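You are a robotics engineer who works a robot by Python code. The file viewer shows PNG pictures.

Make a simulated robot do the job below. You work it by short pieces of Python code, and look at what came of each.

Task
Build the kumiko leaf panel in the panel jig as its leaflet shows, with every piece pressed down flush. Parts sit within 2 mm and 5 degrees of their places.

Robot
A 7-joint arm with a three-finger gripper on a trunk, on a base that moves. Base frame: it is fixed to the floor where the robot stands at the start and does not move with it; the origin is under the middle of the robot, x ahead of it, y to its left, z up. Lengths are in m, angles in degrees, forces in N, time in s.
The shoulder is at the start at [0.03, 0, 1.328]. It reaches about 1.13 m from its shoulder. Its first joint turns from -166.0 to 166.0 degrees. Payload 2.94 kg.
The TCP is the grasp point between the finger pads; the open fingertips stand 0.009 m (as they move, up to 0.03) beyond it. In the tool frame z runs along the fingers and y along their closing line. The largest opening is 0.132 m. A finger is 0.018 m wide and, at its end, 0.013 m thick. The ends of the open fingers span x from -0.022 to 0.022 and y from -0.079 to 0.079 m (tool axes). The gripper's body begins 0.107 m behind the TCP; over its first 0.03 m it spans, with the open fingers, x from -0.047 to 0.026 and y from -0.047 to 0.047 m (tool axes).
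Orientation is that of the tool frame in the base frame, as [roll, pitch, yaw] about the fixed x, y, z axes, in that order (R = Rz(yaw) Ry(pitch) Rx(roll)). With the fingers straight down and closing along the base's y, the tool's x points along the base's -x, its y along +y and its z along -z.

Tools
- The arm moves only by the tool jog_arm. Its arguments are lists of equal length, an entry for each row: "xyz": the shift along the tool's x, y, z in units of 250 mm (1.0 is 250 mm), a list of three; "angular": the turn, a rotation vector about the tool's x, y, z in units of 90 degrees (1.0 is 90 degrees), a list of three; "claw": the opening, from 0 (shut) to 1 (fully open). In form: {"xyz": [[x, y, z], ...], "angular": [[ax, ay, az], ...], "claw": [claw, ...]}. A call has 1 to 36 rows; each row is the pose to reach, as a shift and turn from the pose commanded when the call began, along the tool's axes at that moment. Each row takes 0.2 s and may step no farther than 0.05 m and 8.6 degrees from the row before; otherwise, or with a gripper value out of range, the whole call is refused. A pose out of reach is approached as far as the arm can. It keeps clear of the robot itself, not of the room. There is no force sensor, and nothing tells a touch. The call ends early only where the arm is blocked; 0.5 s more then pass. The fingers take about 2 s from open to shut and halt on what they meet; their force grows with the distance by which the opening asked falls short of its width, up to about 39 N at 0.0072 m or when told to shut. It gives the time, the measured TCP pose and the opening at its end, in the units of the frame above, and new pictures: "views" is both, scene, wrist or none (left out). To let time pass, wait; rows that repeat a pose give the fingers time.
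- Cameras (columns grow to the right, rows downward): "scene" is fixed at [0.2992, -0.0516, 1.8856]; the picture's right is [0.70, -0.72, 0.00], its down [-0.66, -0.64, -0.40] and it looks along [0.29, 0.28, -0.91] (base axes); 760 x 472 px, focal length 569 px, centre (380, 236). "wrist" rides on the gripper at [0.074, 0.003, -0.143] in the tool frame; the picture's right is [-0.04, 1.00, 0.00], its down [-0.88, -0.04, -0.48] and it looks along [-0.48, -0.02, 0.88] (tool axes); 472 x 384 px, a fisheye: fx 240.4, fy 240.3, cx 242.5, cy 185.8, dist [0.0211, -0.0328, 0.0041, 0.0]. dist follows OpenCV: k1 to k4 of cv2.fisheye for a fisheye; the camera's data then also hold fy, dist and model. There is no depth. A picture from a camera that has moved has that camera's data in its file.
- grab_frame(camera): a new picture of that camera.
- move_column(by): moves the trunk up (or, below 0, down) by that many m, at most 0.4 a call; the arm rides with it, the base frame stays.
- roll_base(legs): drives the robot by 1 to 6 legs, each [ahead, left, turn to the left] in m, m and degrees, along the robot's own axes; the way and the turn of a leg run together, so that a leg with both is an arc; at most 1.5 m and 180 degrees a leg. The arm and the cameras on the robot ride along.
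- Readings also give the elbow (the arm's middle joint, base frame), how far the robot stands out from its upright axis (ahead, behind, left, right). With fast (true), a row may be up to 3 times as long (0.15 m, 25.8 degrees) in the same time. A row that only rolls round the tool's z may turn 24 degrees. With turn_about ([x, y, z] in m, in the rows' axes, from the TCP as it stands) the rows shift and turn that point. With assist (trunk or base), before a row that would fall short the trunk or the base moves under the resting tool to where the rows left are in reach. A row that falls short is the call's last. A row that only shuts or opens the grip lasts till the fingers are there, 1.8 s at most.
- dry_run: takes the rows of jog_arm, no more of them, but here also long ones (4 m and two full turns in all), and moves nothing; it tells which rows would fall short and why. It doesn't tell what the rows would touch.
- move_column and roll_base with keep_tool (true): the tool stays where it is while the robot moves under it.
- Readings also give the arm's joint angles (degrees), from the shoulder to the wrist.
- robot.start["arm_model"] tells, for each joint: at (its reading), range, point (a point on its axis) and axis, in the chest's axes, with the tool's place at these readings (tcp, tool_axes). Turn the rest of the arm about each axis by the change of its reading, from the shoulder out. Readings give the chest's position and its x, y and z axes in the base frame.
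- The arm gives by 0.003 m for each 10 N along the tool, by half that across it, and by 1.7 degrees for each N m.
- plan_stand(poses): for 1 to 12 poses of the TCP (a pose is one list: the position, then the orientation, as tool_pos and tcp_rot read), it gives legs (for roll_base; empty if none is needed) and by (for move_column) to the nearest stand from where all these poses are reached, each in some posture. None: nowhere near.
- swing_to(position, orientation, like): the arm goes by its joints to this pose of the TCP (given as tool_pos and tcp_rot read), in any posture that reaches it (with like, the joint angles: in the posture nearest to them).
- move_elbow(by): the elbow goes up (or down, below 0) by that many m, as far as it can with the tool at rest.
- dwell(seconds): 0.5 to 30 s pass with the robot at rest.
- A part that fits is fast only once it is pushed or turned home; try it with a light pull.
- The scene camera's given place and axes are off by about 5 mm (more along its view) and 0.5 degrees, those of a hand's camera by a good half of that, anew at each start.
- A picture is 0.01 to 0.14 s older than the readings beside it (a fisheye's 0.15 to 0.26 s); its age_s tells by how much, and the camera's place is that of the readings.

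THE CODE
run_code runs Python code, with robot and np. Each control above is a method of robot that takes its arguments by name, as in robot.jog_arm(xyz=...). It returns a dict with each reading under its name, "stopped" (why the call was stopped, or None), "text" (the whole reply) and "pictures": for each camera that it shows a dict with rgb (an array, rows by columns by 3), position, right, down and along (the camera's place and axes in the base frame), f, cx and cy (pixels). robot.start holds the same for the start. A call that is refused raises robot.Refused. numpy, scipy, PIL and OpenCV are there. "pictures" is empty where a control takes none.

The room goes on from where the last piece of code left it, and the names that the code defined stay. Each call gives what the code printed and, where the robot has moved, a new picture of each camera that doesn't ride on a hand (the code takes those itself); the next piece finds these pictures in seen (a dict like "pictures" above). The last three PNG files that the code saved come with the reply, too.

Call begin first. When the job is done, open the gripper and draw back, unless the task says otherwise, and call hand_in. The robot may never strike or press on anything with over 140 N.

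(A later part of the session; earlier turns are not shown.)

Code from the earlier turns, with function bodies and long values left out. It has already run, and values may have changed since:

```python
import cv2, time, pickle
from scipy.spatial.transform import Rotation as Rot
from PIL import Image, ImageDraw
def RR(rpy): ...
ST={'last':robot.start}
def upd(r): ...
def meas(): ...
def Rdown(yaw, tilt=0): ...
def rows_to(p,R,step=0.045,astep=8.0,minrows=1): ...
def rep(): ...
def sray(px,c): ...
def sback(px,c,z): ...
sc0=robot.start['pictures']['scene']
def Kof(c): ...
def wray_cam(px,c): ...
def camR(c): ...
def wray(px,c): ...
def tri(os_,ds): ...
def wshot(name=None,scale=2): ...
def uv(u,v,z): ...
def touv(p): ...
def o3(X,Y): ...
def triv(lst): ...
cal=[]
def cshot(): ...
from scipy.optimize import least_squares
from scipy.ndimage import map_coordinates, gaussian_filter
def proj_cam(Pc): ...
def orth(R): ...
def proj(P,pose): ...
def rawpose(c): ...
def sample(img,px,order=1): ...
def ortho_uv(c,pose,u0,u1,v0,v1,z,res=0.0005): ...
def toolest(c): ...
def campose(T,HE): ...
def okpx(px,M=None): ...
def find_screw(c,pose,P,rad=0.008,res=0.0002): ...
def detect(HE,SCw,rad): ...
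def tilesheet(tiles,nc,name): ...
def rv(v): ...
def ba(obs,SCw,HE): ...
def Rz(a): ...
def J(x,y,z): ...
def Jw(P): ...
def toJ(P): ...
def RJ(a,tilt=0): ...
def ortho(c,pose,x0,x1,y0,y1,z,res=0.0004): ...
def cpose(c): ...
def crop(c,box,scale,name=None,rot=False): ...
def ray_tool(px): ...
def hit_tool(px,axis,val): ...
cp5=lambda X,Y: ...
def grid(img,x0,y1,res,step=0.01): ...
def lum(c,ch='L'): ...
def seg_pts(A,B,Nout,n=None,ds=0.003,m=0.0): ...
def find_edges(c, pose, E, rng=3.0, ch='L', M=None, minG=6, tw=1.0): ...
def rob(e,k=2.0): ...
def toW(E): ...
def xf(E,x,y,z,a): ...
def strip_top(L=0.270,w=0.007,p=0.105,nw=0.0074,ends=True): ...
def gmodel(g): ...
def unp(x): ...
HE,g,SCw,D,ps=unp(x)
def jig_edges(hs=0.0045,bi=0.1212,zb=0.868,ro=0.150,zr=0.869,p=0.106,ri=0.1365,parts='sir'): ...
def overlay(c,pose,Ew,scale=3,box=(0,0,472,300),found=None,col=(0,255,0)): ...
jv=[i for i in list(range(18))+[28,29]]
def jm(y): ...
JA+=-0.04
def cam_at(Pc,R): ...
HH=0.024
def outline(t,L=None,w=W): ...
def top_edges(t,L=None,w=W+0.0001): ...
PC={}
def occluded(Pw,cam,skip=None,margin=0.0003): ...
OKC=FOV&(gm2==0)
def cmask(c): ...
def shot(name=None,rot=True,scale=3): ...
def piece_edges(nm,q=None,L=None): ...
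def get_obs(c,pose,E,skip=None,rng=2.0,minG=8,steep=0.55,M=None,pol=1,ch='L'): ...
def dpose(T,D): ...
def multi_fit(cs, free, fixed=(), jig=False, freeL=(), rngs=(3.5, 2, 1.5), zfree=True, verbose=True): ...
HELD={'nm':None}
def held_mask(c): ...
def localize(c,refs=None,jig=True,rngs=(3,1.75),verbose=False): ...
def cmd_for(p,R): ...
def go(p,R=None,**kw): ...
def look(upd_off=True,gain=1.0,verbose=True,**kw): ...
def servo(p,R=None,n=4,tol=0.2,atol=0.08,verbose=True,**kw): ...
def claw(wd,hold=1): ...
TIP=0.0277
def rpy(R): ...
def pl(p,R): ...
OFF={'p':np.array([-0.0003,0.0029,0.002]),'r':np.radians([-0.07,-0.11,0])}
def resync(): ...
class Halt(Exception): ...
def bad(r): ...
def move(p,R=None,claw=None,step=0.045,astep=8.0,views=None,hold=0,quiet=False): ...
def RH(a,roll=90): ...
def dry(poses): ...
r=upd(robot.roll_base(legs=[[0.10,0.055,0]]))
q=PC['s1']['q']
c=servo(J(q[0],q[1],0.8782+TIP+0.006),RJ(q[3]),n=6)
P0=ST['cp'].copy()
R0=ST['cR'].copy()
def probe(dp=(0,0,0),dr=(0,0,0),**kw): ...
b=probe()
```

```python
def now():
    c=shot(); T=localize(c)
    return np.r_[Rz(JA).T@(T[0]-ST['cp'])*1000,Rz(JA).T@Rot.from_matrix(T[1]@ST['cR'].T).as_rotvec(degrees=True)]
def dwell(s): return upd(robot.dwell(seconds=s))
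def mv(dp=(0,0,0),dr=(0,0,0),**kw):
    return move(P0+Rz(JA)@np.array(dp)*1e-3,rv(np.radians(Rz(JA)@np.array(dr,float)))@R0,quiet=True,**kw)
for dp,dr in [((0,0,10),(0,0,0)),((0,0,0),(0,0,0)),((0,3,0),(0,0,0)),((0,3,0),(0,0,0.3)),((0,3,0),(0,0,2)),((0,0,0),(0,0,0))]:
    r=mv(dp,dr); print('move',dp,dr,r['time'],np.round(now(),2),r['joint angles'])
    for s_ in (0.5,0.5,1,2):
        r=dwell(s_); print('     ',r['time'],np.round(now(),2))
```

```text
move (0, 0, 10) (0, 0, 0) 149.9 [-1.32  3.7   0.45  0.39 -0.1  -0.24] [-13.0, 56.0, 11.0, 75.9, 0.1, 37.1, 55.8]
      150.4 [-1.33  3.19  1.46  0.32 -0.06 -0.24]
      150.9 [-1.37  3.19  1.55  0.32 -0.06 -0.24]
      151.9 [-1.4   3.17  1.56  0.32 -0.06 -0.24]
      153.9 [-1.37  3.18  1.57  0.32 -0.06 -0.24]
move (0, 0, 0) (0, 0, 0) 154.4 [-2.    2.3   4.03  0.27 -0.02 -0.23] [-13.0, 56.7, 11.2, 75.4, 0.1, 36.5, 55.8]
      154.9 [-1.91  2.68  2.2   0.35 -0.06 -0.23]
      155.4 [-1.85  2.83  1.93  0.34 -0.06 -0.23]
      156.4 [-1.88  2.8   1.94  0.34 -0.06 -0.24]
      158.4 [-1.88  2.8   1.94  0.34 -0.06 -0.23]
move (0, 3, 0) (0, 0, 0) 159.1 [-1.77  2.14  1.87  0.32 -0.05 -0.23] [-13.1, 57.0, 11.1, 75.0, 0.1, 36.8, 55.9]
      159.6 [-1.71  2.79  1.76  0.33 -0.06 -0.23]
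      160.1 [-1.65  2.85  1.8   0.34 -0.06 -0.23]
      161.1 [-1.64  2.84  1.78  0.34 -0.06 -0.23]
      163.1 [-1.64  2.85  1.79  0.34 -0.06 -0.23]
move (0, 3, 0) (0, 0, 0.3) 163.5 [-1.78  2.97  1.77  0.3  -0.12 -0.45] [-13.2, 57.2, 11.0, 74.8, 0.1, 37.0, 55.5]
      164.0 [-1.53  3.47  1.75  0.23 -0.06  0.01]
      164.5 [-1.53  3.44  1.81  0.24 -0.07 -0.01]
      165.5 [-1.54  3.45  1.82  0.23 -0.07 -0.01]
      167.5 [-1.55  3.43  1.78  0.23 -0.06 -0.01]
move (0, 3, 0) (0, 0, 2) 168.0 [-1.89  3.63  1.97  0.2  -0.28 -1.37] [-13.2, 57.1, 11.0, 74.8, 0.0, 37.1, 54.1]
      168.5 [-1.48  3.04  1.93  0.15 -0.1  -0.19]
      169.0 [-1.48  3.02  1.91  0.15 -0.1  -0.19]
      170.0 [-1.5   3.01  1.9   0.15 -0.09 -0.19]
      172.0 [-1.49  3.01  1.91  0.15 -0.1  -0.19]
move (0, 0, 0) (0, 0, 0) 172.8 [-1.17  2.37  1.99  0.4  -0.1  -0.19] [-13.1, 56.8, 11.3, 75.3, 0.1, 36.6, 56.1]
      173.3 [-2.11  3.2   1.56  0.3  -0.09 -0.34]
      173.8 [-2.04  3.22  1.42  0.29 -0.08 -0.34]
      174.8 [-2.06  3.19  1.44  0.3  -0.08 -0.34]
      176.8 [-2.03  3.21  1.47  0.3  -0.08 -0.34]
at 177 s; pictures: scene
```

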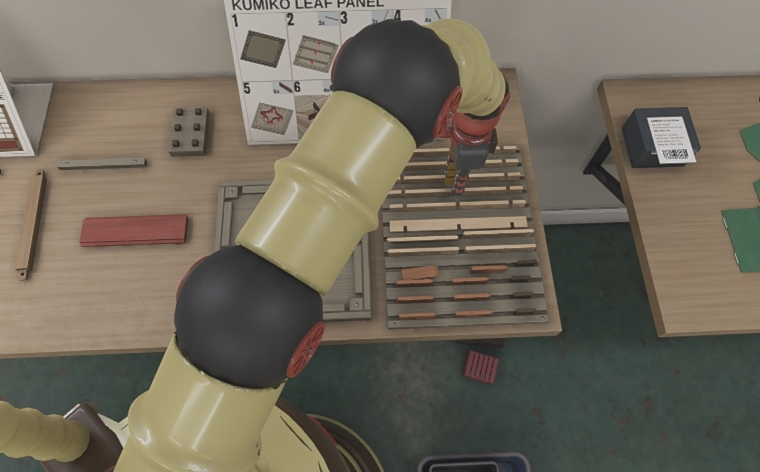

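```python
def probe(dp=(0,0,0),dr=(0,0,0),**kw):
    mv(dp,dr,**kw); dwell(1.0); c=shot(); T=localize(c)
    return np.r_[Rz(JA).T@(T[0]-P0)*1000,Rz(JA).T@Rot.from_matrix(T[1]@R0.T).as_rotvec(degrees=True)]
b=probe(); print(b)
print('y steps')
for y_ in (0.3,0.6,0.9,1.2,1.5,1.2,0.9,0.6,0.3,0): print(y_,np.round(probe((0,y_,0))-b,2))
print('x steps')
for y_ in (0.3,0.6,0.9,1.2,0.9,0.6,0.3,0): print(y_,np.round(probe((y_,0,0))-b,2))
print('z steps')
for y_ in (-0.5,-1,-1.5,-2,-2.5,-3,0): print(y_,np.round(probe((0,0,y_))-b,2))
print('yaw steps')
for a_ in (0.1,0.2,0.3,0.4,0.5,0.6,0.7,0.8,0.9,1.0,0.9,0.8,0.7,0.6,0.5,0.4,0.3,0.2,0.1,0): print(a_,np.round(probe(dr=(0,0,a_))-b,2))
```

```text
[-2.0427  3.1814  1.4467  0.2965 -0.082  -0.338 ]
y steps
0.3 [ 0.18  0.53  0.04 -0.01  0.    0.  ]
0.6 [ 0.16  0.53  0.04 -0.01  0.    0.  ]
0.9 [ 0.17  0.55  0.06 -0.01  0.    0.  ]
1.2 [ 0.32  1.06  0.12 -0.    0.01  0.  ]
1.5 [ 0.33  1.05  0.12 -0.    0.01  0.  ]
1.2 [ 0.35  1.07  0.14 -0.    0.01  0.  ]
0.9 [ 0.47  0.59  0.16 -0.02  0.01  0.  ]
0.6 [ 0.47  0.6   0.18 -0.01  0.01  0.  ]
0.3 [ 0.48  0.61  0.19 -0.01  0.01  0.  ]
0 [ 0.48  0.61  0.19 -0.01  0.01  0.  ]
x steps
0.3 [ 0.55  0.12  0.24 -0.01  0.01 -0.  ]
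0.6 [ 0.53  0.13  0.24 -0.02  0.01 -0.01]
0.9 [ 1.63 -0.42  0.33 -0.01  0.01  0.  ]
1.2 [ 1.62 -0.43  0.32 -0.01  0.01  0.  ]
0.9 [ 1.63 -0.42  0.34 -0.01  0.01 -0.  ]
0.6 [ 0.71 -0.86  0.39 -0.01  0.01  0.  ]
0.3 [ 0.7  -0.87  0.39 -0.    0.01 -0.  ]
0 [-0.11 -1.28 -0.56 -0.01  0.03 -0.01]
z steps
-0.5 [ 0.96 -0.82 -1.48 -0.01  0.01 -0.  ]
-1 [ 0.97 -0.83 -1.48 -0.01  0.01 -0.01]
-1.5 [ 0.97 -0.83 -1.49 -0.01  0.01 -0.  ]
-2 [ 0.1  -0.25 -2.41 -0.01 -0.01  0.01]
-2.5 [ 1.23 -0.78 -3.32 -0.01  0.    0.01]
-3 [ 0.42 -0.24 -3.28 -0.    0.02 -0.01]
0 [ 0.76 -0.22  0.36 -0.    0.01 -0.  ]
yaw steps
0.1 [ 0.74 -0.24  0.34 -0.    0.01 -0.01]
0.2 [ 0.37 -0.43  0.46 -0.1   0.01  0.5 ]
0.3 [ 0.38 -0.42  0.48 -0.1   0.01  0.5 ]
0.4 [ 0.38 -0.41  0.48 -0.1   0.01  0.5 ]
0.5 [ 0.37 -0.41  0.47 -0.1   0.01  0.51]
0.6 [ 0.37 -0.42  0.47 -0.1   0.01  0.5 ]
0.7 [ 0.51  0.08 -0.5  -0.19  0.01  1.01]
0.8 [ 0.51  0.09 -0.48 -0.19  0.01  1.01]
0.9 [ 0.52  0.1  -0.46 -0.19  0.01  1.01]
1.0 [ 0.63 -0.39 -0.43 -0.19  0.01  1.01]
0.9 [ 0.62 -0.39 -0.43 -0.2   0.01  1.01]
0.8 [ 0.63 -0.39 -0.43 -0.2   0.01  1.01]
0.7 [ 0.61 -0.39 -0.44 -0.2   0.01  1.01]
0.6 [ 0.64 -0.37 -0.42 -0.19  0.    1.01]
0.5 [ 0.62 -0.39 -0.42 -0.19  0.01  1.01]
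0.4 [ 0.05 -0.16 -0.16 -0.01 -0.    0.69]
0.3 [ 0.04 -0.17 -0.17 -0.01 -0.    0.69]
0.2 [ 0.03 -0.19 -0.19 -0.01  0.01  0.68]
0.1 [ 0.19  0.09 -0.08 -0.1   0.01  0.18]
0 [ 0.34 -0.38 -0.02 -0.1   0.01  0.19]
at 240 s; pictures: scene
```

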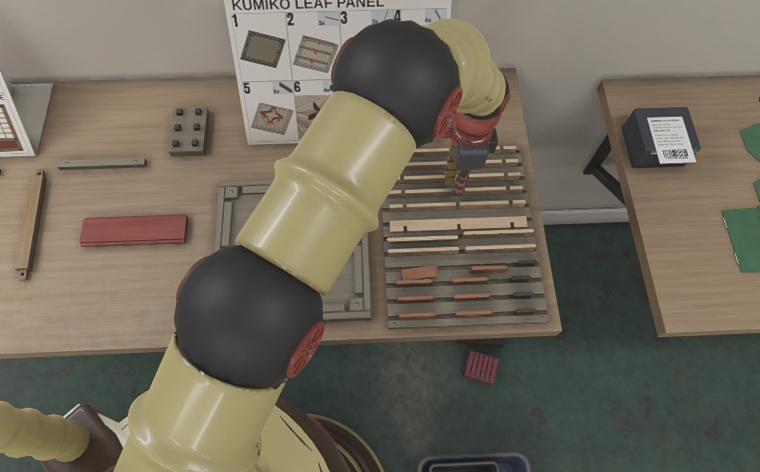

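```python
print('yaw re-approach')
for a_ in (0,0.1,0.2,0.3,0.4,0.5,0.6,0.7,0):
    mv((0,0,0),(0,0,a_-2),hold=2); print(a_,np.round(probe((0,0,0),(0,0,a_))-b,2))
print('x re-approach')
for x_ in (0,0.25,0.5,0.75,1.0,1.25,1.5,0):
    mv((x_-5,0,0),hold=2); print(x_,np.round(probe((x_,0,0))-b,2))
print('y re-approach, from above')
for x_ in (0,0.25,0.5,0.75,1.0,1.25,1.5,0):
    mv((-4,x_,8),hold=2); print(x_,np.round(probe((0,x_,0))-b,2))
```

```text
yaw re-approach
0 [ 0.53 -0.35  0.14  0.22 -0.    0.16]
0.1 [ 0.98 -0.45  0.38 -0.06  0.04  0.13]
0.2 [ 0.37 -0.77  0.61  0.15  0.01  0.3 ]
0.3 [ 0.78 -0.55  0.09 -0.12  0.    0.28]
0.4 [ 0.58 -0.01  0.09 -0.06  0.02  0.47]
0.5 [-0.17  0.08  0.3  -0.22  0.01  0.47]
0.6 [ 0.1  -0.6   0.15  0.    0.05  0.75]
0.7 [-0.36 -0.47 -0.44  0.19  0.03  0.88]
0 [ 0.41 -0.35  0.02 -0.09  0.03  0.15]
x re-approach
0 [ 0.05 -0.04 -0.61 -0.09  0.03  0.15]
0.25 [ 0.68 -0.06  0.15 -0.08  0.01  0.16]
0.5 [ 1.07 -0.2  -0.46 -0.08  0.04  0.15]
0.75 [ 1.08  0.17 -0.45 -0.08  0.04  0.15]
1.0 [ 1.2  -0.54  0.41 -0.08  0.03  0.15]
1.25 [ 2.07 -0.27  0.11 -0.08  0.02  0.16]
1.5 [ 1.88 -0.5   0.16 -0.08  0.02  0.16]
0 [ 0.35 -0.46  0.13 -0.08  0.03  0.15]
y re-approach, from above
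0 [ 1.03 -0.1   0.66 -0.08  0.03  0.15]
0.25 [ 0.62 -0.74  0.3  -0.08  0.04  0.14]
0.5 [ 0.31 -0.65 -0.01 -0.07  0.03  0.15]
0.75 [ 0.83  0.43  0.42 -0.08  0.04  0.15]
1.0 [ 1.16  1.34 -0.11 -0.07  0.01  0.16]
1.25 [ 0.64  1.3  -0.56 -0.07  0.01  0.16]
1.5 [-0.05  0.74 -0.29 -0.08  0.05  0.14]
0 [ 0.27 -0.71  0.25 -0.08  0.04  0.14]
at 300 s; pictures: scene
```

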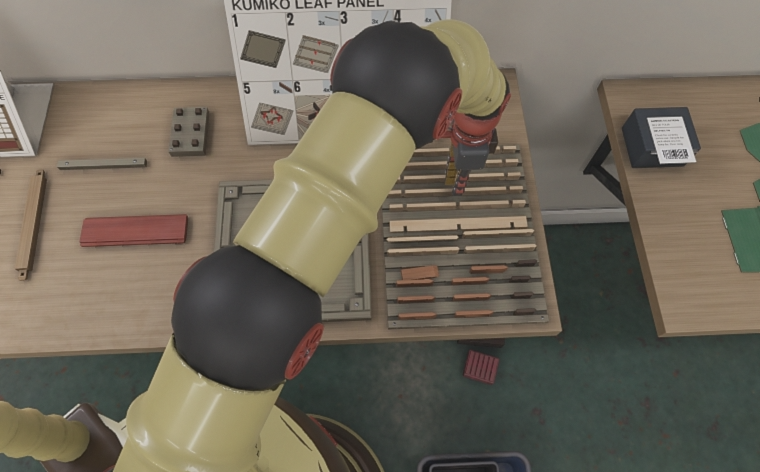

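```python
def servo(p,R=None,n=4,tol=0.6,atol=0.2,verbose=True,ztol=0.8,gain=0.7,**kw):
    for i in range(n):
        go(p,R,**kw); dwell(1.0); c=look(verbose=verbose,gain=gain); e,a=c['err']
        if np.abs(e[:2]).max()<tol and abs(e[2])<ztol and np.abs(a).max()<atol*1.5 and abs(a[2])<atol: break
    return c
q=PC['s1']['q']
c=servo(J(q[0],q[1],0.8782+TIP+0.006),RJ(q[3]))
c=servo(J(q[0],q[1],0.8782+TIP-0.010),RJ(q[3]),n=2,step=0.01)
cb=c
claw(0.003); dwell(1.0); c=look(upd_off=False); print(ST['last']['gripper_width'])
Image.fromarray(np.hstack([np.array(crop(k,(170,90,320,260),5)) for k in (cb,c)])).save('a.png')
```

```text
at [328.34 200.88 910.64] err [-1.7  -0.54 -1.26] aerr [-0.05  0.25  0.28] w 0.0135
at [329.96 200.67 912.94] err [-0.08 -0.74  1.04] aerr [-0.06  0.25  0.28] w 0.0135
at [330.5  201.26 912.73] err [ 0.47 -0.16  0.83] aerr [-0.16 -0.24 -0.2 ] w 0.0135
at [330.62 200.86 912.62] err [ 0.59 -0.56  0.72] aerr [ 0.24 -0.28 -0.19] w 0.0135
at [329.77 201.14 895.55] err [-0.26 -0.28 -0.35] aerr [0.11 0.23 0.29] w 0.0135
at [329.98 200.98 895.42] err [-0.05 -0.44 -0.48] aerr [ 0.03  0.23 -0.18] w 0.0135
at [330.36 201.29 895.71] err [ 0.33 -0.13 -0.19] aerr [-0.19  0.19 -0.12] w 0.007
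0.007
at 313 s; pictures: scene, a.png
```

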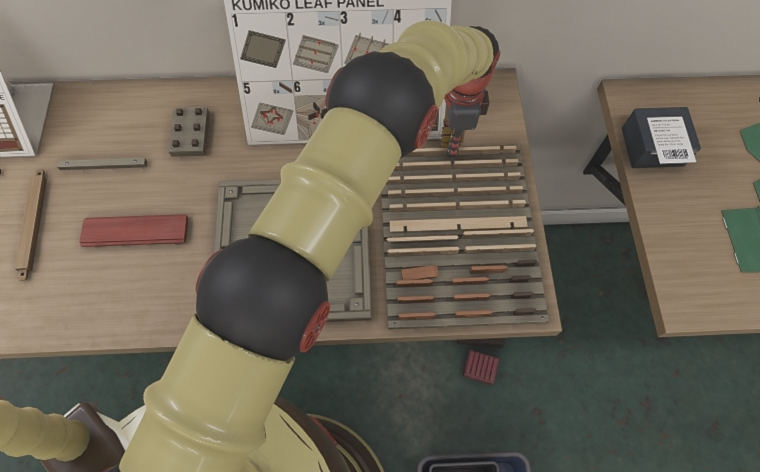

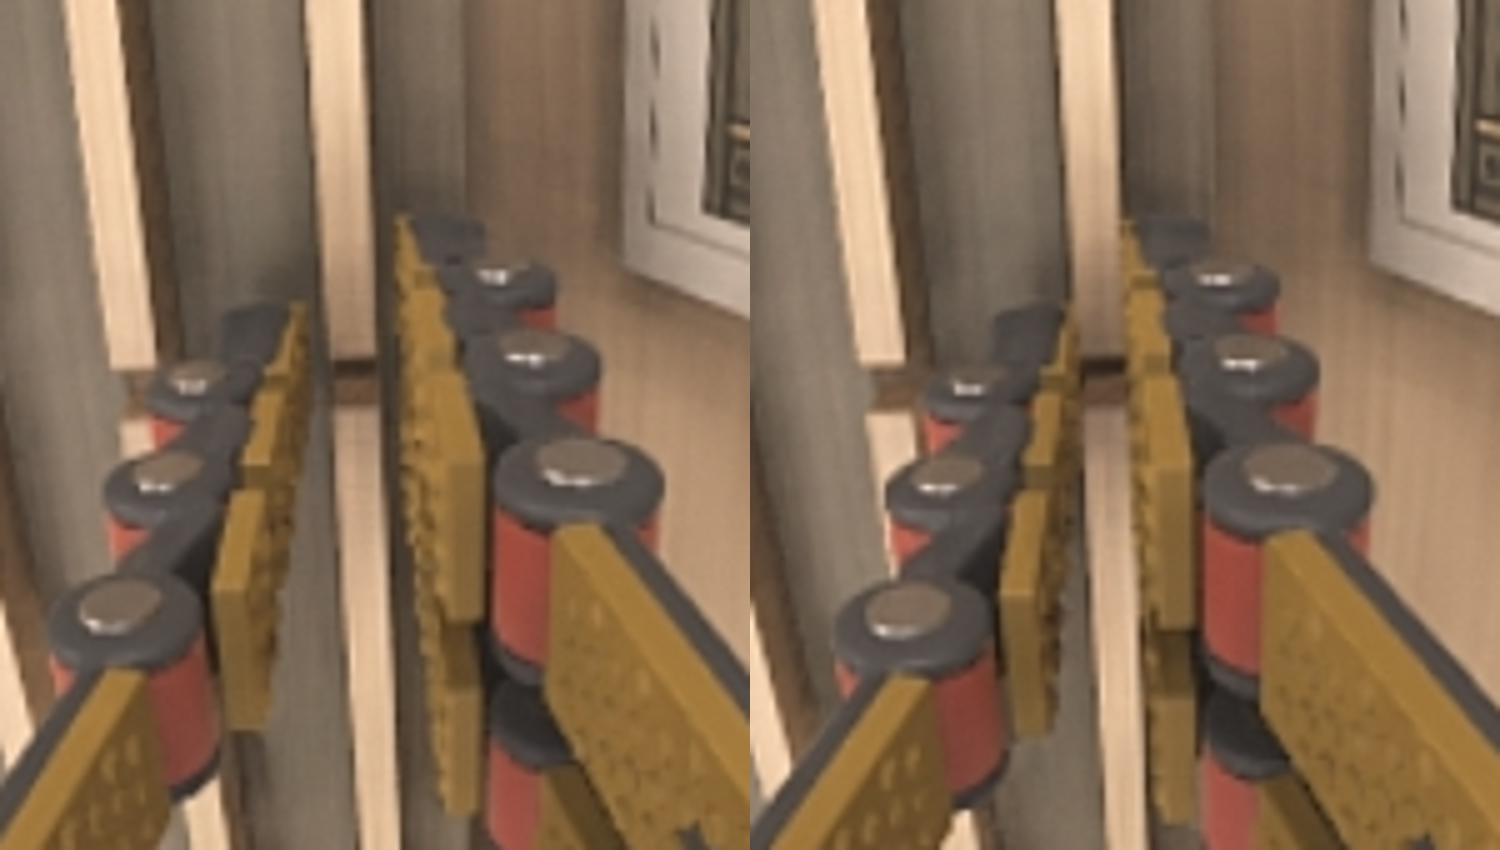

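```python
def pieceT(q): return (J(q[0],q[1],q[2]),Rz(JA+q[3]))
def attach(nm,T):
    p,R=pieceT(PC[nm]['q']); HELD['nm']=nm; PC[nm]['held']=True
    HELD['T']=(T[1].T@(p-T[0]),T[1].T@R); HELD['T0']=HELD['T']
GAP=np.zeros((384,472),np.uint8)
cv2.fillPoly(GAP,[np.array([(225,120),(256,120),(256,290),(225,290)],np.int32)],1); GAP=GAP>0
def held_edges(T,t=None):
    E=top_edges(t or PC[HELD['nm']]['t']); return np.c_[E[:,:3]@T[1].T+T[0],E[:,3:6]@T[1].T,E[:,6:9]@T[1].T]
def fit_held(cs,sig=(0.5,0.5,0.3,0.3,0.3,0.5),show=None,rngs=(2.5,1.5),xmin=0.026,ch='L',minG=8):
    T0=HELD['T0']; D=np.zeros(6)
    dp=lambda D:(T0[0]+D[:3]*1e-3,rv(np.radians(D[3:]))@T0[1])
    for rng in rngs:
        E=held_edges(dp(D)); O=[]
        lng=np.abs(E[:,3])>0.99
        use=(E[:,0]>xmin)|((~lng)&(np.abs(E[:,1])<0.002)&(np.abs(E[:,3])<0.1))|((E[:,0]<-0.06)&(E[:,7]<-0.9))
        for c in cs:
            q,nn,ok,gm_=find_edges(c,HE,E,rng,M=OKC|GAP,minG=minG,ch=ch); ok&=use; O.append((np.where(ok)[0],q[ok],nn[ok]))
        def f(D):
            E=held_edges(dp(D)); return np.concatenate([rob(((proj(E[i,:3],HE)-q)*nn).sum(1)/0.2)/np.sqrt(len(cs)) for i,q,nn in O]+[D/np.array(sig)])
        s=least_squares(f,D,max_nfev=10); D=s.x
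    HELD['T']=dp(D); T=HELD['T']; ax=T[1][:,0]*np.sign(T[1][0,0])
    print('in hand',np.round(T[0]*1000,2),'yaw',round(np.degrees(ax[1]),2),'pitch',round(np.degrees(-ax[2]),2),'roll',round(np.degrees(T[1][1,2]),2),'D',np.round(D,2),'n',len(O[0][0]))
    if show: overlay(cs[0],HE,held_edges(T),4,(150,0,330,290),found=O[0][1]).save(show)
def tool_for(q):
    p,R=pieceT(q); Rt=R@HELD['T'][1].T; return p-Rt@HELD['T'][0],Rt
def piece_now(T):
    p=T[0]+T[1]@HELD['T'][0]; R=Rz(-JA)@T[1]@HELD['T'][1]
    e=Rot.from_matrix(R).as_euler('xyz',degrees=True); return np.r_[toJ(p)*1000,e[2],e[1],e[0]]
attach('s1',cb['T'])
p,R=ST['want']; go(p+[0,0,0.02],step=0.007); go(p+[0,0,0.05]); dwell(1.0); c1=shot()
fit_held([c1],show='a.png')
go(J(0.0,0.106,0.945),RJ(0)); dwell(1); c2=shot(); fit_held([c2],show='b.png'); print(c2['w'])
```

```text
in hand [ 0.34  0.21 16.84] yaw 0.06 pitch -0.59 roll 0.02 D [ 0.46 -0.22 -0.36 -0.01 -0.35  0.24] n 53
in hand [ 0.32  0.25 16.72] yaw 0.07 pitch -0.6 roll 0.02 D [ 0.44 -0.18 -0.48 -0.01 -0.36  0.25] n 52
0.007
at 319 s; pictures: scene, a.png, b.png
```

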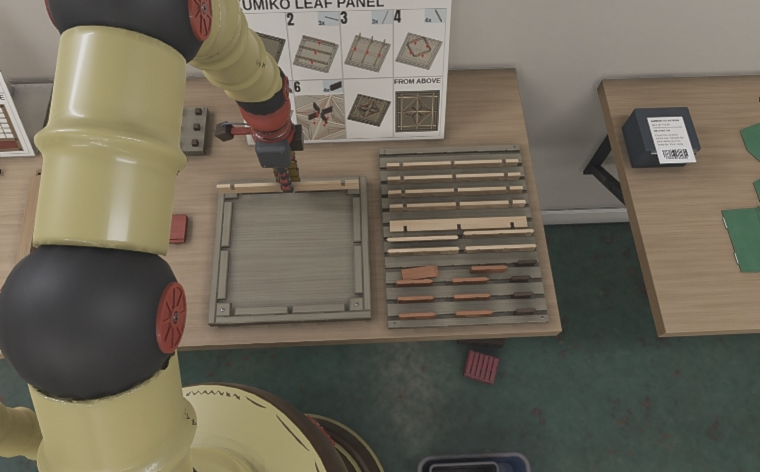

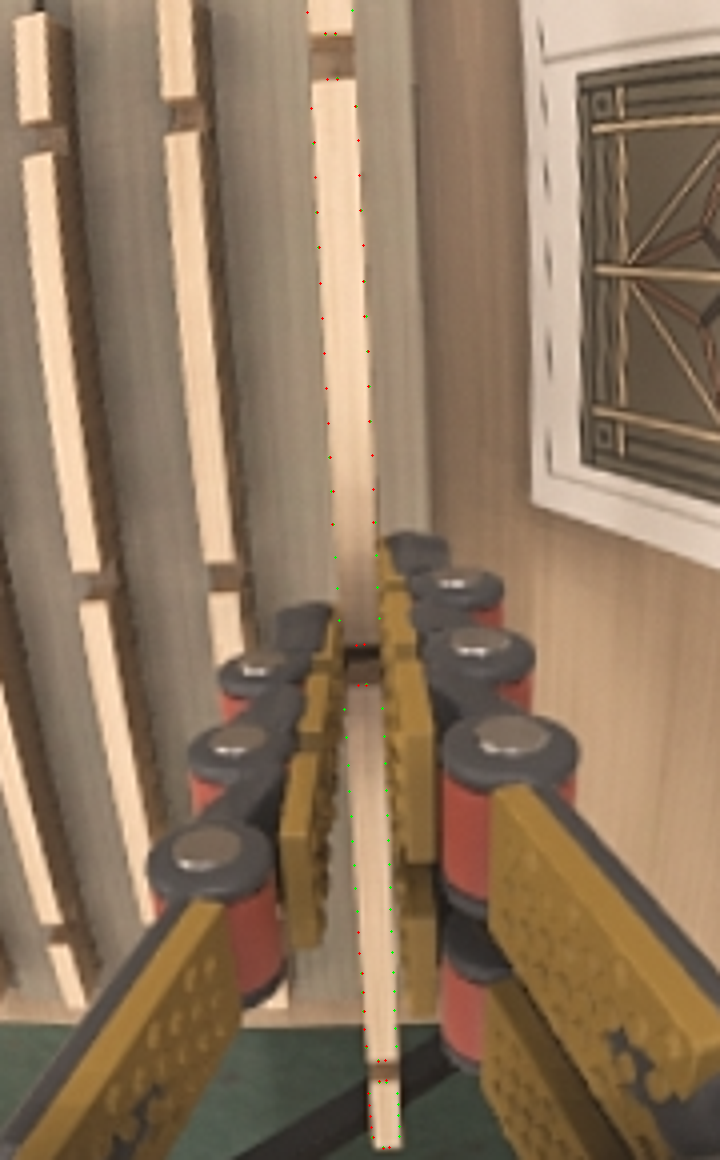

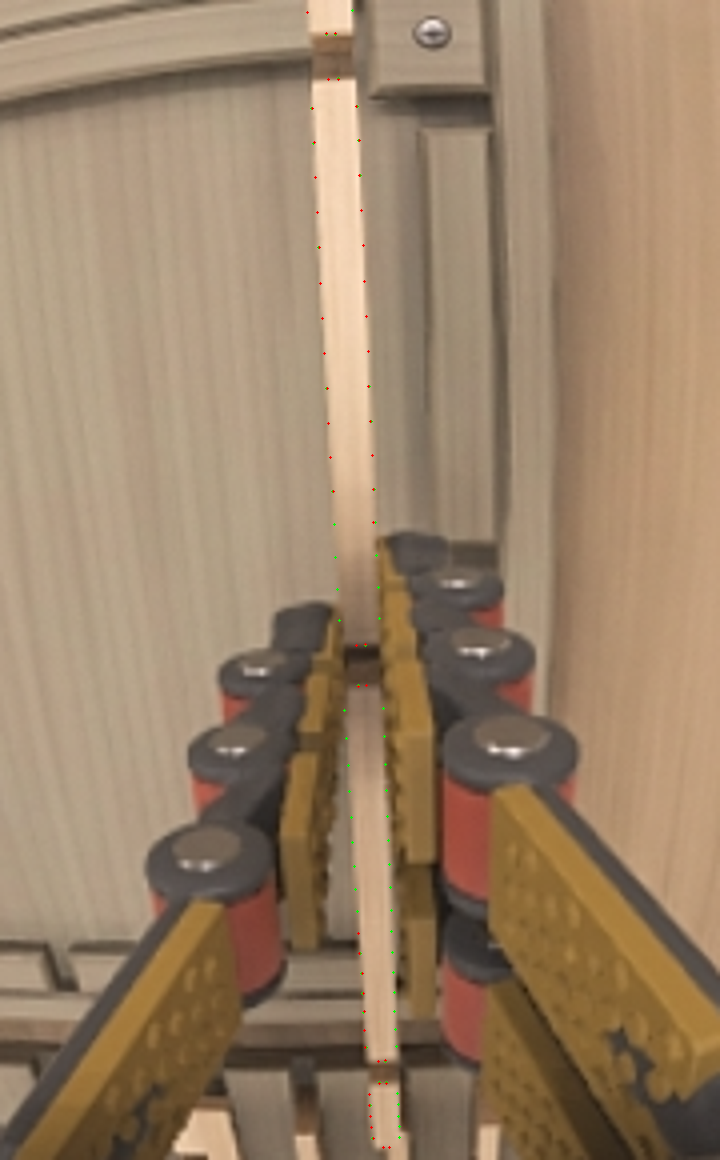

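```python
zs=np.arange(0.852,0.868,0.0005); acc=np.zeros(len(zs));cnt=0
for i in jv:
    c=cal[i]
    for a in (0,90,180,270):
        xs=np.r_[np.linspace(-0.09,-0.02,10),np.linspace(0.02,0.09,10)]
        P=Jw(np.array([[[x_,0.1203,z] for x_ in xs] for z in zs])@Rz(a).T)
        cj=toJ(c['pose'][0])@Rz(a)
        if 0.1203-cj[1]<0.12: continue
        px=proj(P,c['pose']); ok=okpx(px).all(0)
        if ok.sum()<3: continue
        acc+=map_coordinates(lum(c),[px[:,ok,1],px[:,ok,0]],order=1).sum(1);cnt+=ok.sum()
print(np.c_[zs*1000,acc/cnt].round(1).T)
def place_servo(q,n=4,**kw):
    c=servo(*tool_for(q),n=n,**kw); print('   piece',np.round(piece_now(c['T']),2)); return c
c=place_servo([0,0.106,0.8695+HH+0.003,0])
crop(c,(0,0,472,300),3,'a.png')
```

```text
[[852.  852.5 853.  853.5 854.  854.5 855.  855.5 856.  856.5 857.  857.5 858.  858.5 859.  859.5 860.  860.5 861.  861.5 862.  862.5 863.  863.5
  864.  864.5 865.  865.5 866.  866.5 867.  867.5 868. ]
 [139.3 138.3 137.3 136.2 135.1 134.  133.  132.  131.1 130.1 129.  127.7 126.  123.6 120.4 116.2 110.6 104.   97.   90.3  84.9  80.9  78.5  77.2
   77.2  78.6  81.4  85.2  90.7  97.3 104.5 111.7 118.4]]
at [  1.48 105.06 913.2 ] err [ 0.98 -0.69 -0.02] aerr [-0.4  -0.15  0.14] w 0.007
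at [  0.54 107.17 913.4 ] err [0.04 1.42 0.18] aerr [-0.06 -0.16  0.15] w 0.007
at [  0.54 107.17 913.4 ] err [0.04 1.43 0.19] aerr [-0.06 -0.16  0.15] w 0.007
at [  0.83 106.33 912.89] err [ 0.33  0.59 -0.33] aerr [ 0.04  0.38 -0.39] w 0.007
   piece [  0.22 106.6  896.18  -0.39   0.38   0.03]
at 325 s; pictures: scene, a.png
```

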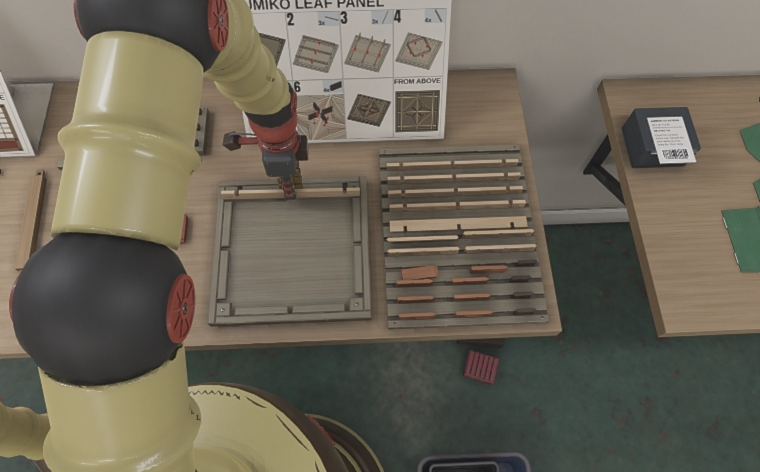

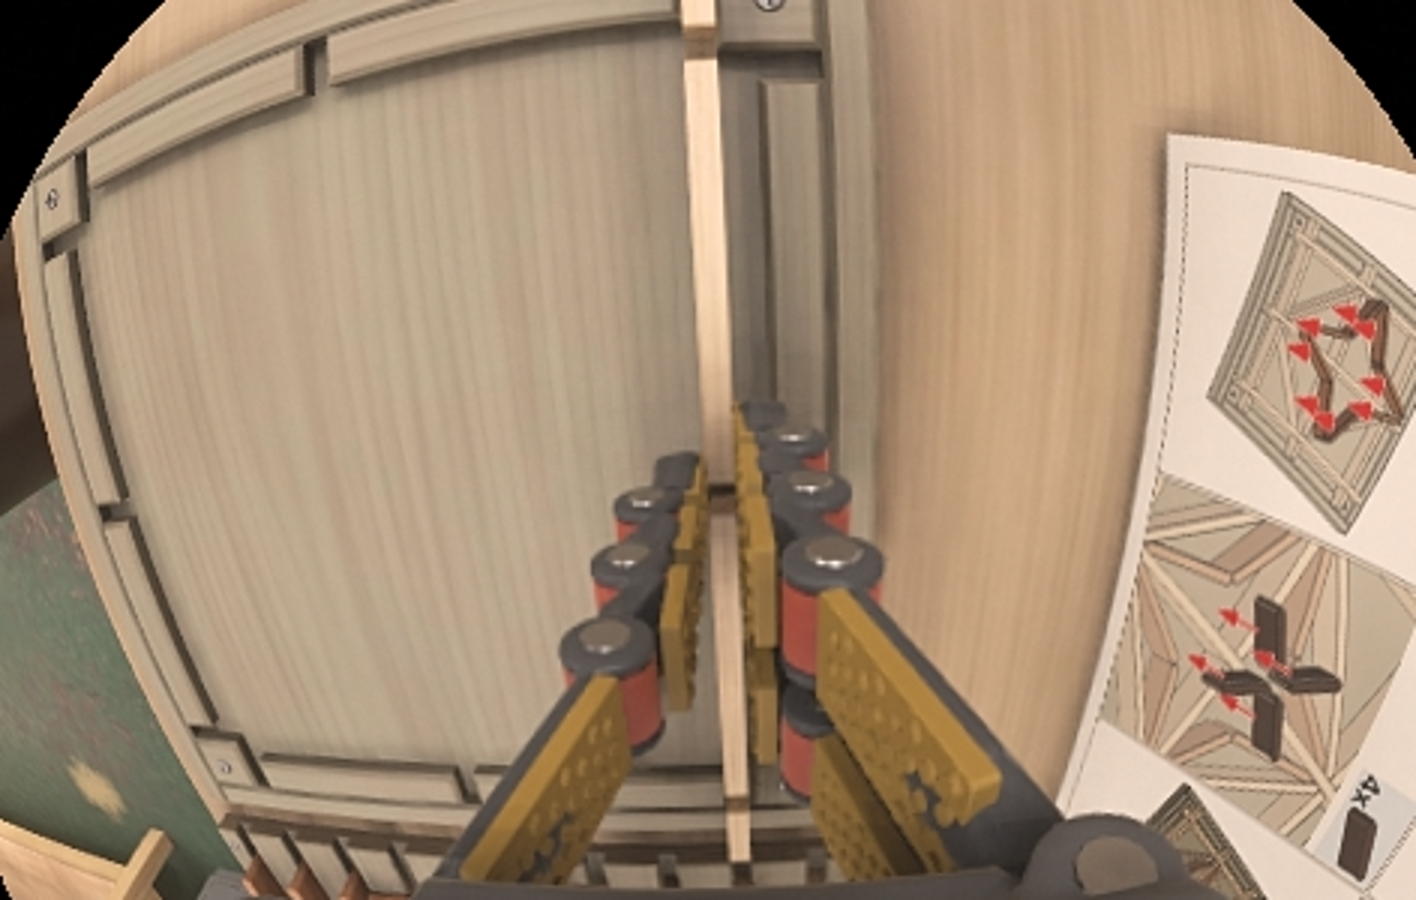

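```python
rs=np.random.default_rng(1)
def perr(T,q):
    # error of the held piece's bottom centre (piece axes, mm) and angles (roll,pitch,yaw in piece axes)
    p,R=pieceT(q); Rp=T[1]@HELD['T'][1]; b=T[0]+T[1]@HELD['T'][0]+Rp@np.array([0,0,-HH])
    return R.T@(b-(p+[0,0,-HH]))*1000, R.T@Rot.from_matrix(Rp@R.T).as_rotvec(degrees=True)
def fine(p,R,errf=None,tol=(0.35,0.35,0.7),atol=(0.35,0.2,0.12),n=14,verbose=True,up=0.003,**kw):
    p=np.array(p,float); tol=np.array(tol); atol=np.array(atol); mode='rot'; nt=0
    if errf is None: errf=lambda T:(R.T@(T[0]-p)*1000,R.T@Rot.from_matrix(T[1]@R.T).as_rotvec(degrees=True))
    for i in range(n):
        k=np.array([rs.uniform(-.002,.002),rs.uniform(-.002,.002),up+rs.uniform(0,0.001)])
        if mode=='rot':
            go(p+k,Rz(rs.choice([-1,1])*rs.uniform(1.8,3.5))@R); 
        else: go(p+k,R)
        go(p,R); dwell(1.0)
        o_r=OFF['r'].copy()
        c=look(gain=0.7 if i<2 else 0.35,verbose=False,**kw)
        if mode!='rot': OFF['r']=o_r
        e,a=errf(c['T'])
        good=(np.abs(e)<tol).all() and (np.abs(a)<atol).all()
        if verbose>1 or good or i==n-1: print(' fine',i,mode,np.round(e,2),np.round(a,2),'OK' if good else '')
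        if good: break
        if (np.abs(a)<atol).all() and nt<3: mode='pos'; nt+=1
        else: mode='rot'; nt=0
        if mode=='rot': pass
    c['good']=good
    return c
def fine_piece(q,**kw): return fine(*tool_for(q),errf=lambda T:perr(T,q),**kw)
qh=[0,0.106,0.8695+HH+0.002,0]
t0=time.time(); c=fine_piece(qh,verbose=2); print(time.time()-t0)
def column(by):
    r=upd(robot.move_column(by=float(by)))
    if bad(r): resync(); raise Halt(r['text'])
    ST['cp']=ST['cp']+[0,0,by]; ST['want']=(ST['want'][0]+[0,0,by],ST['want'][1]); return r
for by in (0.002,0.001,-0.0005,-0.0025):
    r=column(by); dwell(1.0); c=look(upd_off=False,verbose=False); print(by,np.round(piece_now(c['T']),2),r['trunk travel left (down, up)'],r['time'])
```

```text
fine 0 rot [0.56 0.02 0.42] [-0.19 -0.14  0.18] 
 fine 1 rot [-0.33 -0.8  -0.54] [ 0.06 -0.16  0.15] 
 fine 2 rot [ 0.17 -0.87 -0.15] [-0.1   0.07 -0.07] 
 fine 3 pos [-0.3  -0.33 -0.05] [ 0.23  0.12 -0.04] OK
18.12718892097473
0.002 [ -0.28 105.65 897.59  -0.02   0.14   0.19] [-0.404, 0.136] 335.5
0.001 [ -0.12 104.98 898.7   -0.08   0.12   0.21] [-0.405, 0.135] 337.3
-0.0005 [ -0.06 105.47 897.95  -0.08   0.11   0.26] [-0.404, 0.136] 338.8
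-0.0025 [ -0.13 105.52 895.84  -0.04   0.17   0.23] [-0.402, 0.138] 340.7
at 342 s; pictures: scene
```

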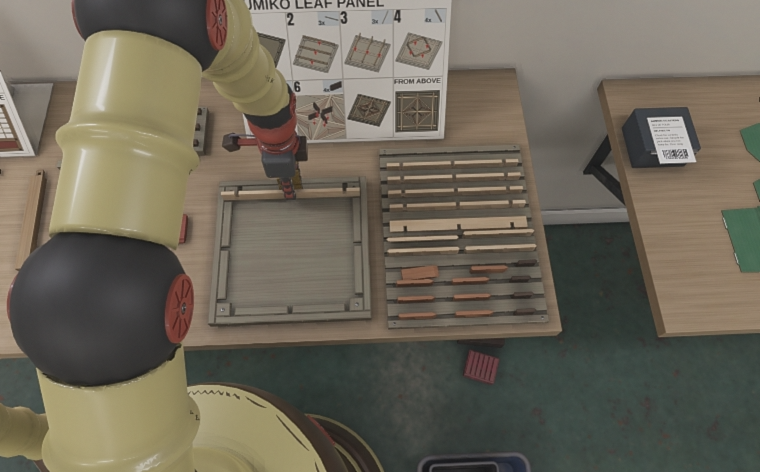

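```python
def descend(steps,show=False,**kw):
    for by in steps:
        column(-by); dwell(1.0); c=look(upd_off=False,verbose=False,**kw); fit_held([c],sig=(0.5,0.5,1,0.3,1,0.5))
        lag=(c['T'][0][2]-ST['want'][0][2])*1000
        print('  down',by,'piece',np.round(piece_now(c['T']),2),'lag',round(lag,2))
        if lag>1.6: print('  BLOCKED'); break
    return c
c=descend([0.003,0.002,0.002,0.002,0.002])
crop(c,(0,0,472,300),3,'a.png')
```

```text
in hand [ 0.3   0.27 16.55] yaw 0.11 pitch -0.56 roll 0.03 D [ 0.42 -0.16 -0.65 -0.   -0.33  0.29] n 53
  down 0.003 piece [ -0.16 105.31 892.59  -0.09   0.13   0.21] lag -0.08
in hand [ 0.29  0.27 16.53] yaw 0.08 pitch -0.57 roll 0.03 D [ 0.41 -0.16 -0.67 -0.   -0.33  0.26] n 53
  down 0.002 piece [ -0.11 105.58 890.63   0.02   0.16   0.27] lag -0.06
in hand [ 0.26  0.27 16.53] yaw 0.08 pitch -0.5 roll 0.03 D [ 0.38 -0.16 -0.67 -0.   -0.27  0.26] n 53
  down 0.002 piece [ -0.18 105.96 888.99   0.02   0.23   0.36] lag 0.29
in hand [ 0.26  0.28 16.5 ] yaw 0.07 pitch -0.5 roll 0.03 D [ 0.38 -0.15 -0.7  -0.   -0.27  0.26] n 53
  down 0.002 piece [ -0.24 105.99 886.61   0.03   0.18   0.33] lag -0.12
in hand [ 0.25  0.28 16.53] yaw 0.08 pitch -0.52 roll 0.03 D [ 0.37 -0.16 -0.67 -0.   -0.28  0.26] n 53
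  down 0.002 piece [ -0.14 106.   885.41   0.04   0.14   0.39] lag 0.71
at 350 s; pictures: scene, a.png
```

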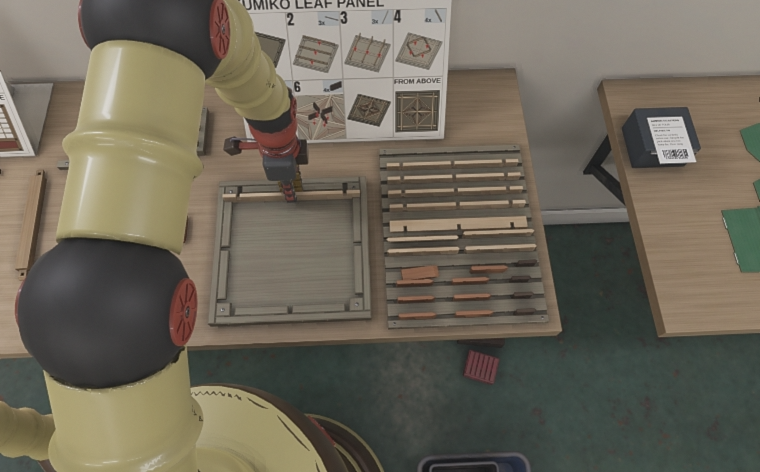

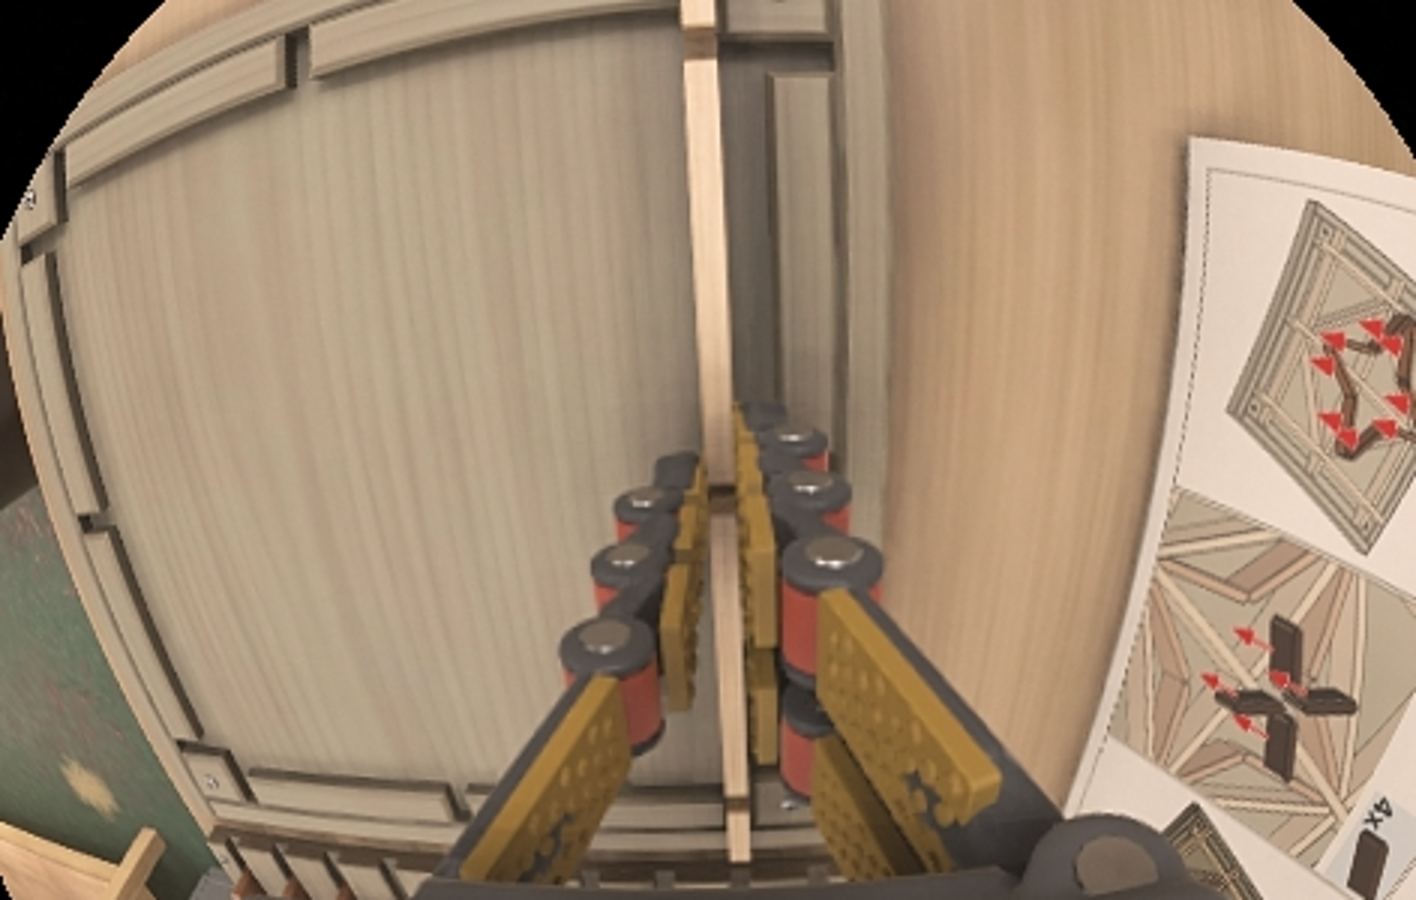

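```python
for i in range(3):
    c=descend([0.0015])
print(c['w'])
```

```text
in hand [ 0.27  0.28 16.52] yaw 0.03 pitch -0.55 roll 0.03 D [ 0.39 -0.15 -0.68 -0.   -0.32  0.22] n 53
  down 0.0015 piece [ -0.23 105.89 884.51   0.01  -0.28   0.36] lag 1.31
in hand [ 0.29  0.26 16.59] yaw 0.04 pitch -0.61 roll 0.03 D [ 0.41 -0.17 -0.62 -0.   -0.37  0.22] n 53
  down 0.0015 piece [ -0.29 105.97 884.42   0.05  -0.29   0.33] lag 2.78
  BLOCKED
in hand [ 0.28  0.26 16.57] yaw 0.04 pitch -0.59 roll 0.03 D [ 0.4  -0.17 -0.63 -0.   -0.35  0.23] n 53
  down 0.0015 piece [ -0.19 106.02 884.25   0.02  -0.26   0.24] lag 4.09
  BLOCKED
0.007
at 354 s; pictures: scene
```

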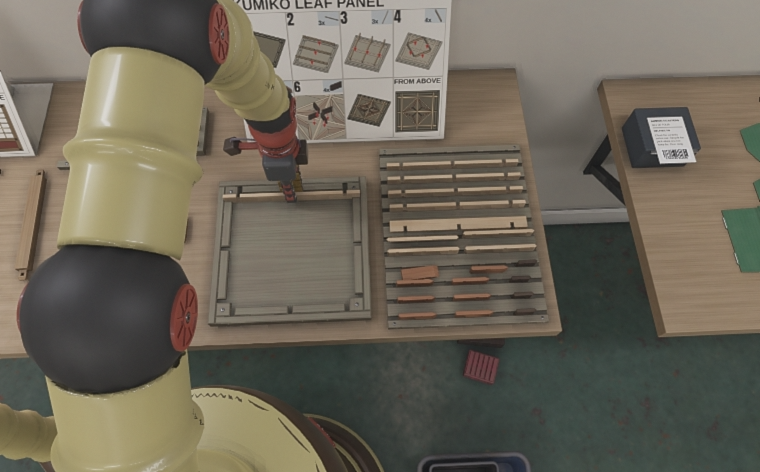

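```python
ZT=0.8842
def release(q=None,back=0.0,wd=0.014,lift=0.03):
    if back: column(back)
    nm=HELD['nm']
    claw(wd); dwell(0.7)
    if q is not None: PC[nm]['q']=np.array(q,float)
    PC[nm]['held']=False; HELD['nm']=None
    p,R=ST['want']; go(p+[0,0,0.012],step=0.006); go(p+[0,0,lift])
def recolumn():
    d=ST['last']['trunk travel left (down, up)'][0]+0.393
    if d>0.008: column(d)
def pick(nm,a=0,bite=0.010,dx=0.0,wd=0.014,force=0.003,zsafe=0.945,sig=(0.5,0.5,0.3,0.3,0.1,0.5),**kw):
    q=PC[nm]['q']; R=RJ(q[3]+a); P=J(q[0],q[1],0)+Rz(JA+q[3])@[dx,0,0]
    if abs(ST['claw']*0.132-wd)>0.0005: claw(wd)
    p,R_=ST['want']
    if p[2]<zsafe-0.002: go([p[0],p[1],zsafe],R_)
    recolumn()
    go(P+[0,0,zsafe],R)
    c=servo(P+[0,0,q[2]+TIP+0.005],R,n=2,tol=1.0,ztol=1.2,atol=0.4,verbose=False)
    go(P+[0,0,q[2]+TIP-bite],R,step=0.008); dwell(1.0); cb=look(gain=0.3); 
    claw(force); dwell(1.0); wv=ST['last']['gripper_width']; print('grip',wv)
    if not 0.0055<wv<0.0082: raise Halt('bad grip')
    attach(nm,cb['T'])
    p,R=ST['want']; go(p+[0,0,0.016],step=0.006); go([p[0],p[1],zsafe]); dwell(0.8); c1=shot()
    fit_held([c1],sig=sig,**kw); return cb,c1
release([0,0.106,ZT,0],back=0.003)
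pick('s2')
go(J(0,0,0.945),RJ(0))
c=fine_piece([0,0,0.8695+HH+0.002,0],tol=(0.45,0.45,0.8),atol=(0.4,0.25,0.15))
c=descend([0.004,0.003,0.003,0.002,0.002])
crop(c,(0,0,472,300),3,'a.png')
```

```text
at [329.78 168.76 896.3 ] err [-0.25 -0.57  0.38] aerr [ 0.11  0.04 -0.01] w 0.0141
grip 0.0067
in hand [-0.07  0.15 17.9 ] yaw 0.12 pitch -0.14 roll 0.13 D [ 0.19 -0.38 -0.18  0.01 -0.1   0.12] n 54
 fine 4 rot [-0.1  -0.16  0.26] [ 0.08  0.16 -0.  ] OK
in hand [ 0.03  0.19 18.06] yaw 0.12 pitch -0.31 roll 0.11 D [ 0.29 -0.34 -0.02 -0.   -0.27  0.13] n 54
  down 0.004 piece [ -0.14  -0.02 890.88  -0.01   0.     0.13] lag -0.46
in hand [ 0.03  0.2  18.07] yaw 0.13 pitch -0.33 roll 0.11 D [ 0.29 -0.33 -0.01 -0.   -0.29  0.14] n 54
  down 0.003 piece [ -0.28  -0.38 888.35  -0.    -0.02   0.12] lag 0.02
in hand [ 0.03  0.21 18.05] yaw 0.1 pitch -0.39 roll 0.11 D [ 0.29 -0.32 -0.04 -0.   -0.35  0.11] n 54
  down 0.003 piece [ -0.34  -0.16 885.37  -0.01  -0.09   0.1 ] lag 0.01
in hand [ 0.06  0.23 18.09] yaw 0.12 pitch -0.53 roll 0.11 D [ 0.32 -0.31  0.01 -0.   -0.49  0.13] n 54
  down 0.002 piece [ -0.39  -0.12 884.09  -0.02  -0.31   0.16] lag 0.78
in hand [ 0.05  0.22 18.14] yaw 0.11 pitch -0.53 roll 0.11 D [ 0.31 -0.32  0.05 -0.   -0.49  0.11] n 54
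  down 0.002 piece [ -0.36  -0.07 883.99  -0.01  -0.3   -0.01] lag 2.73
  BLOCKED
at 395 s; pictures: scene, a.png
```

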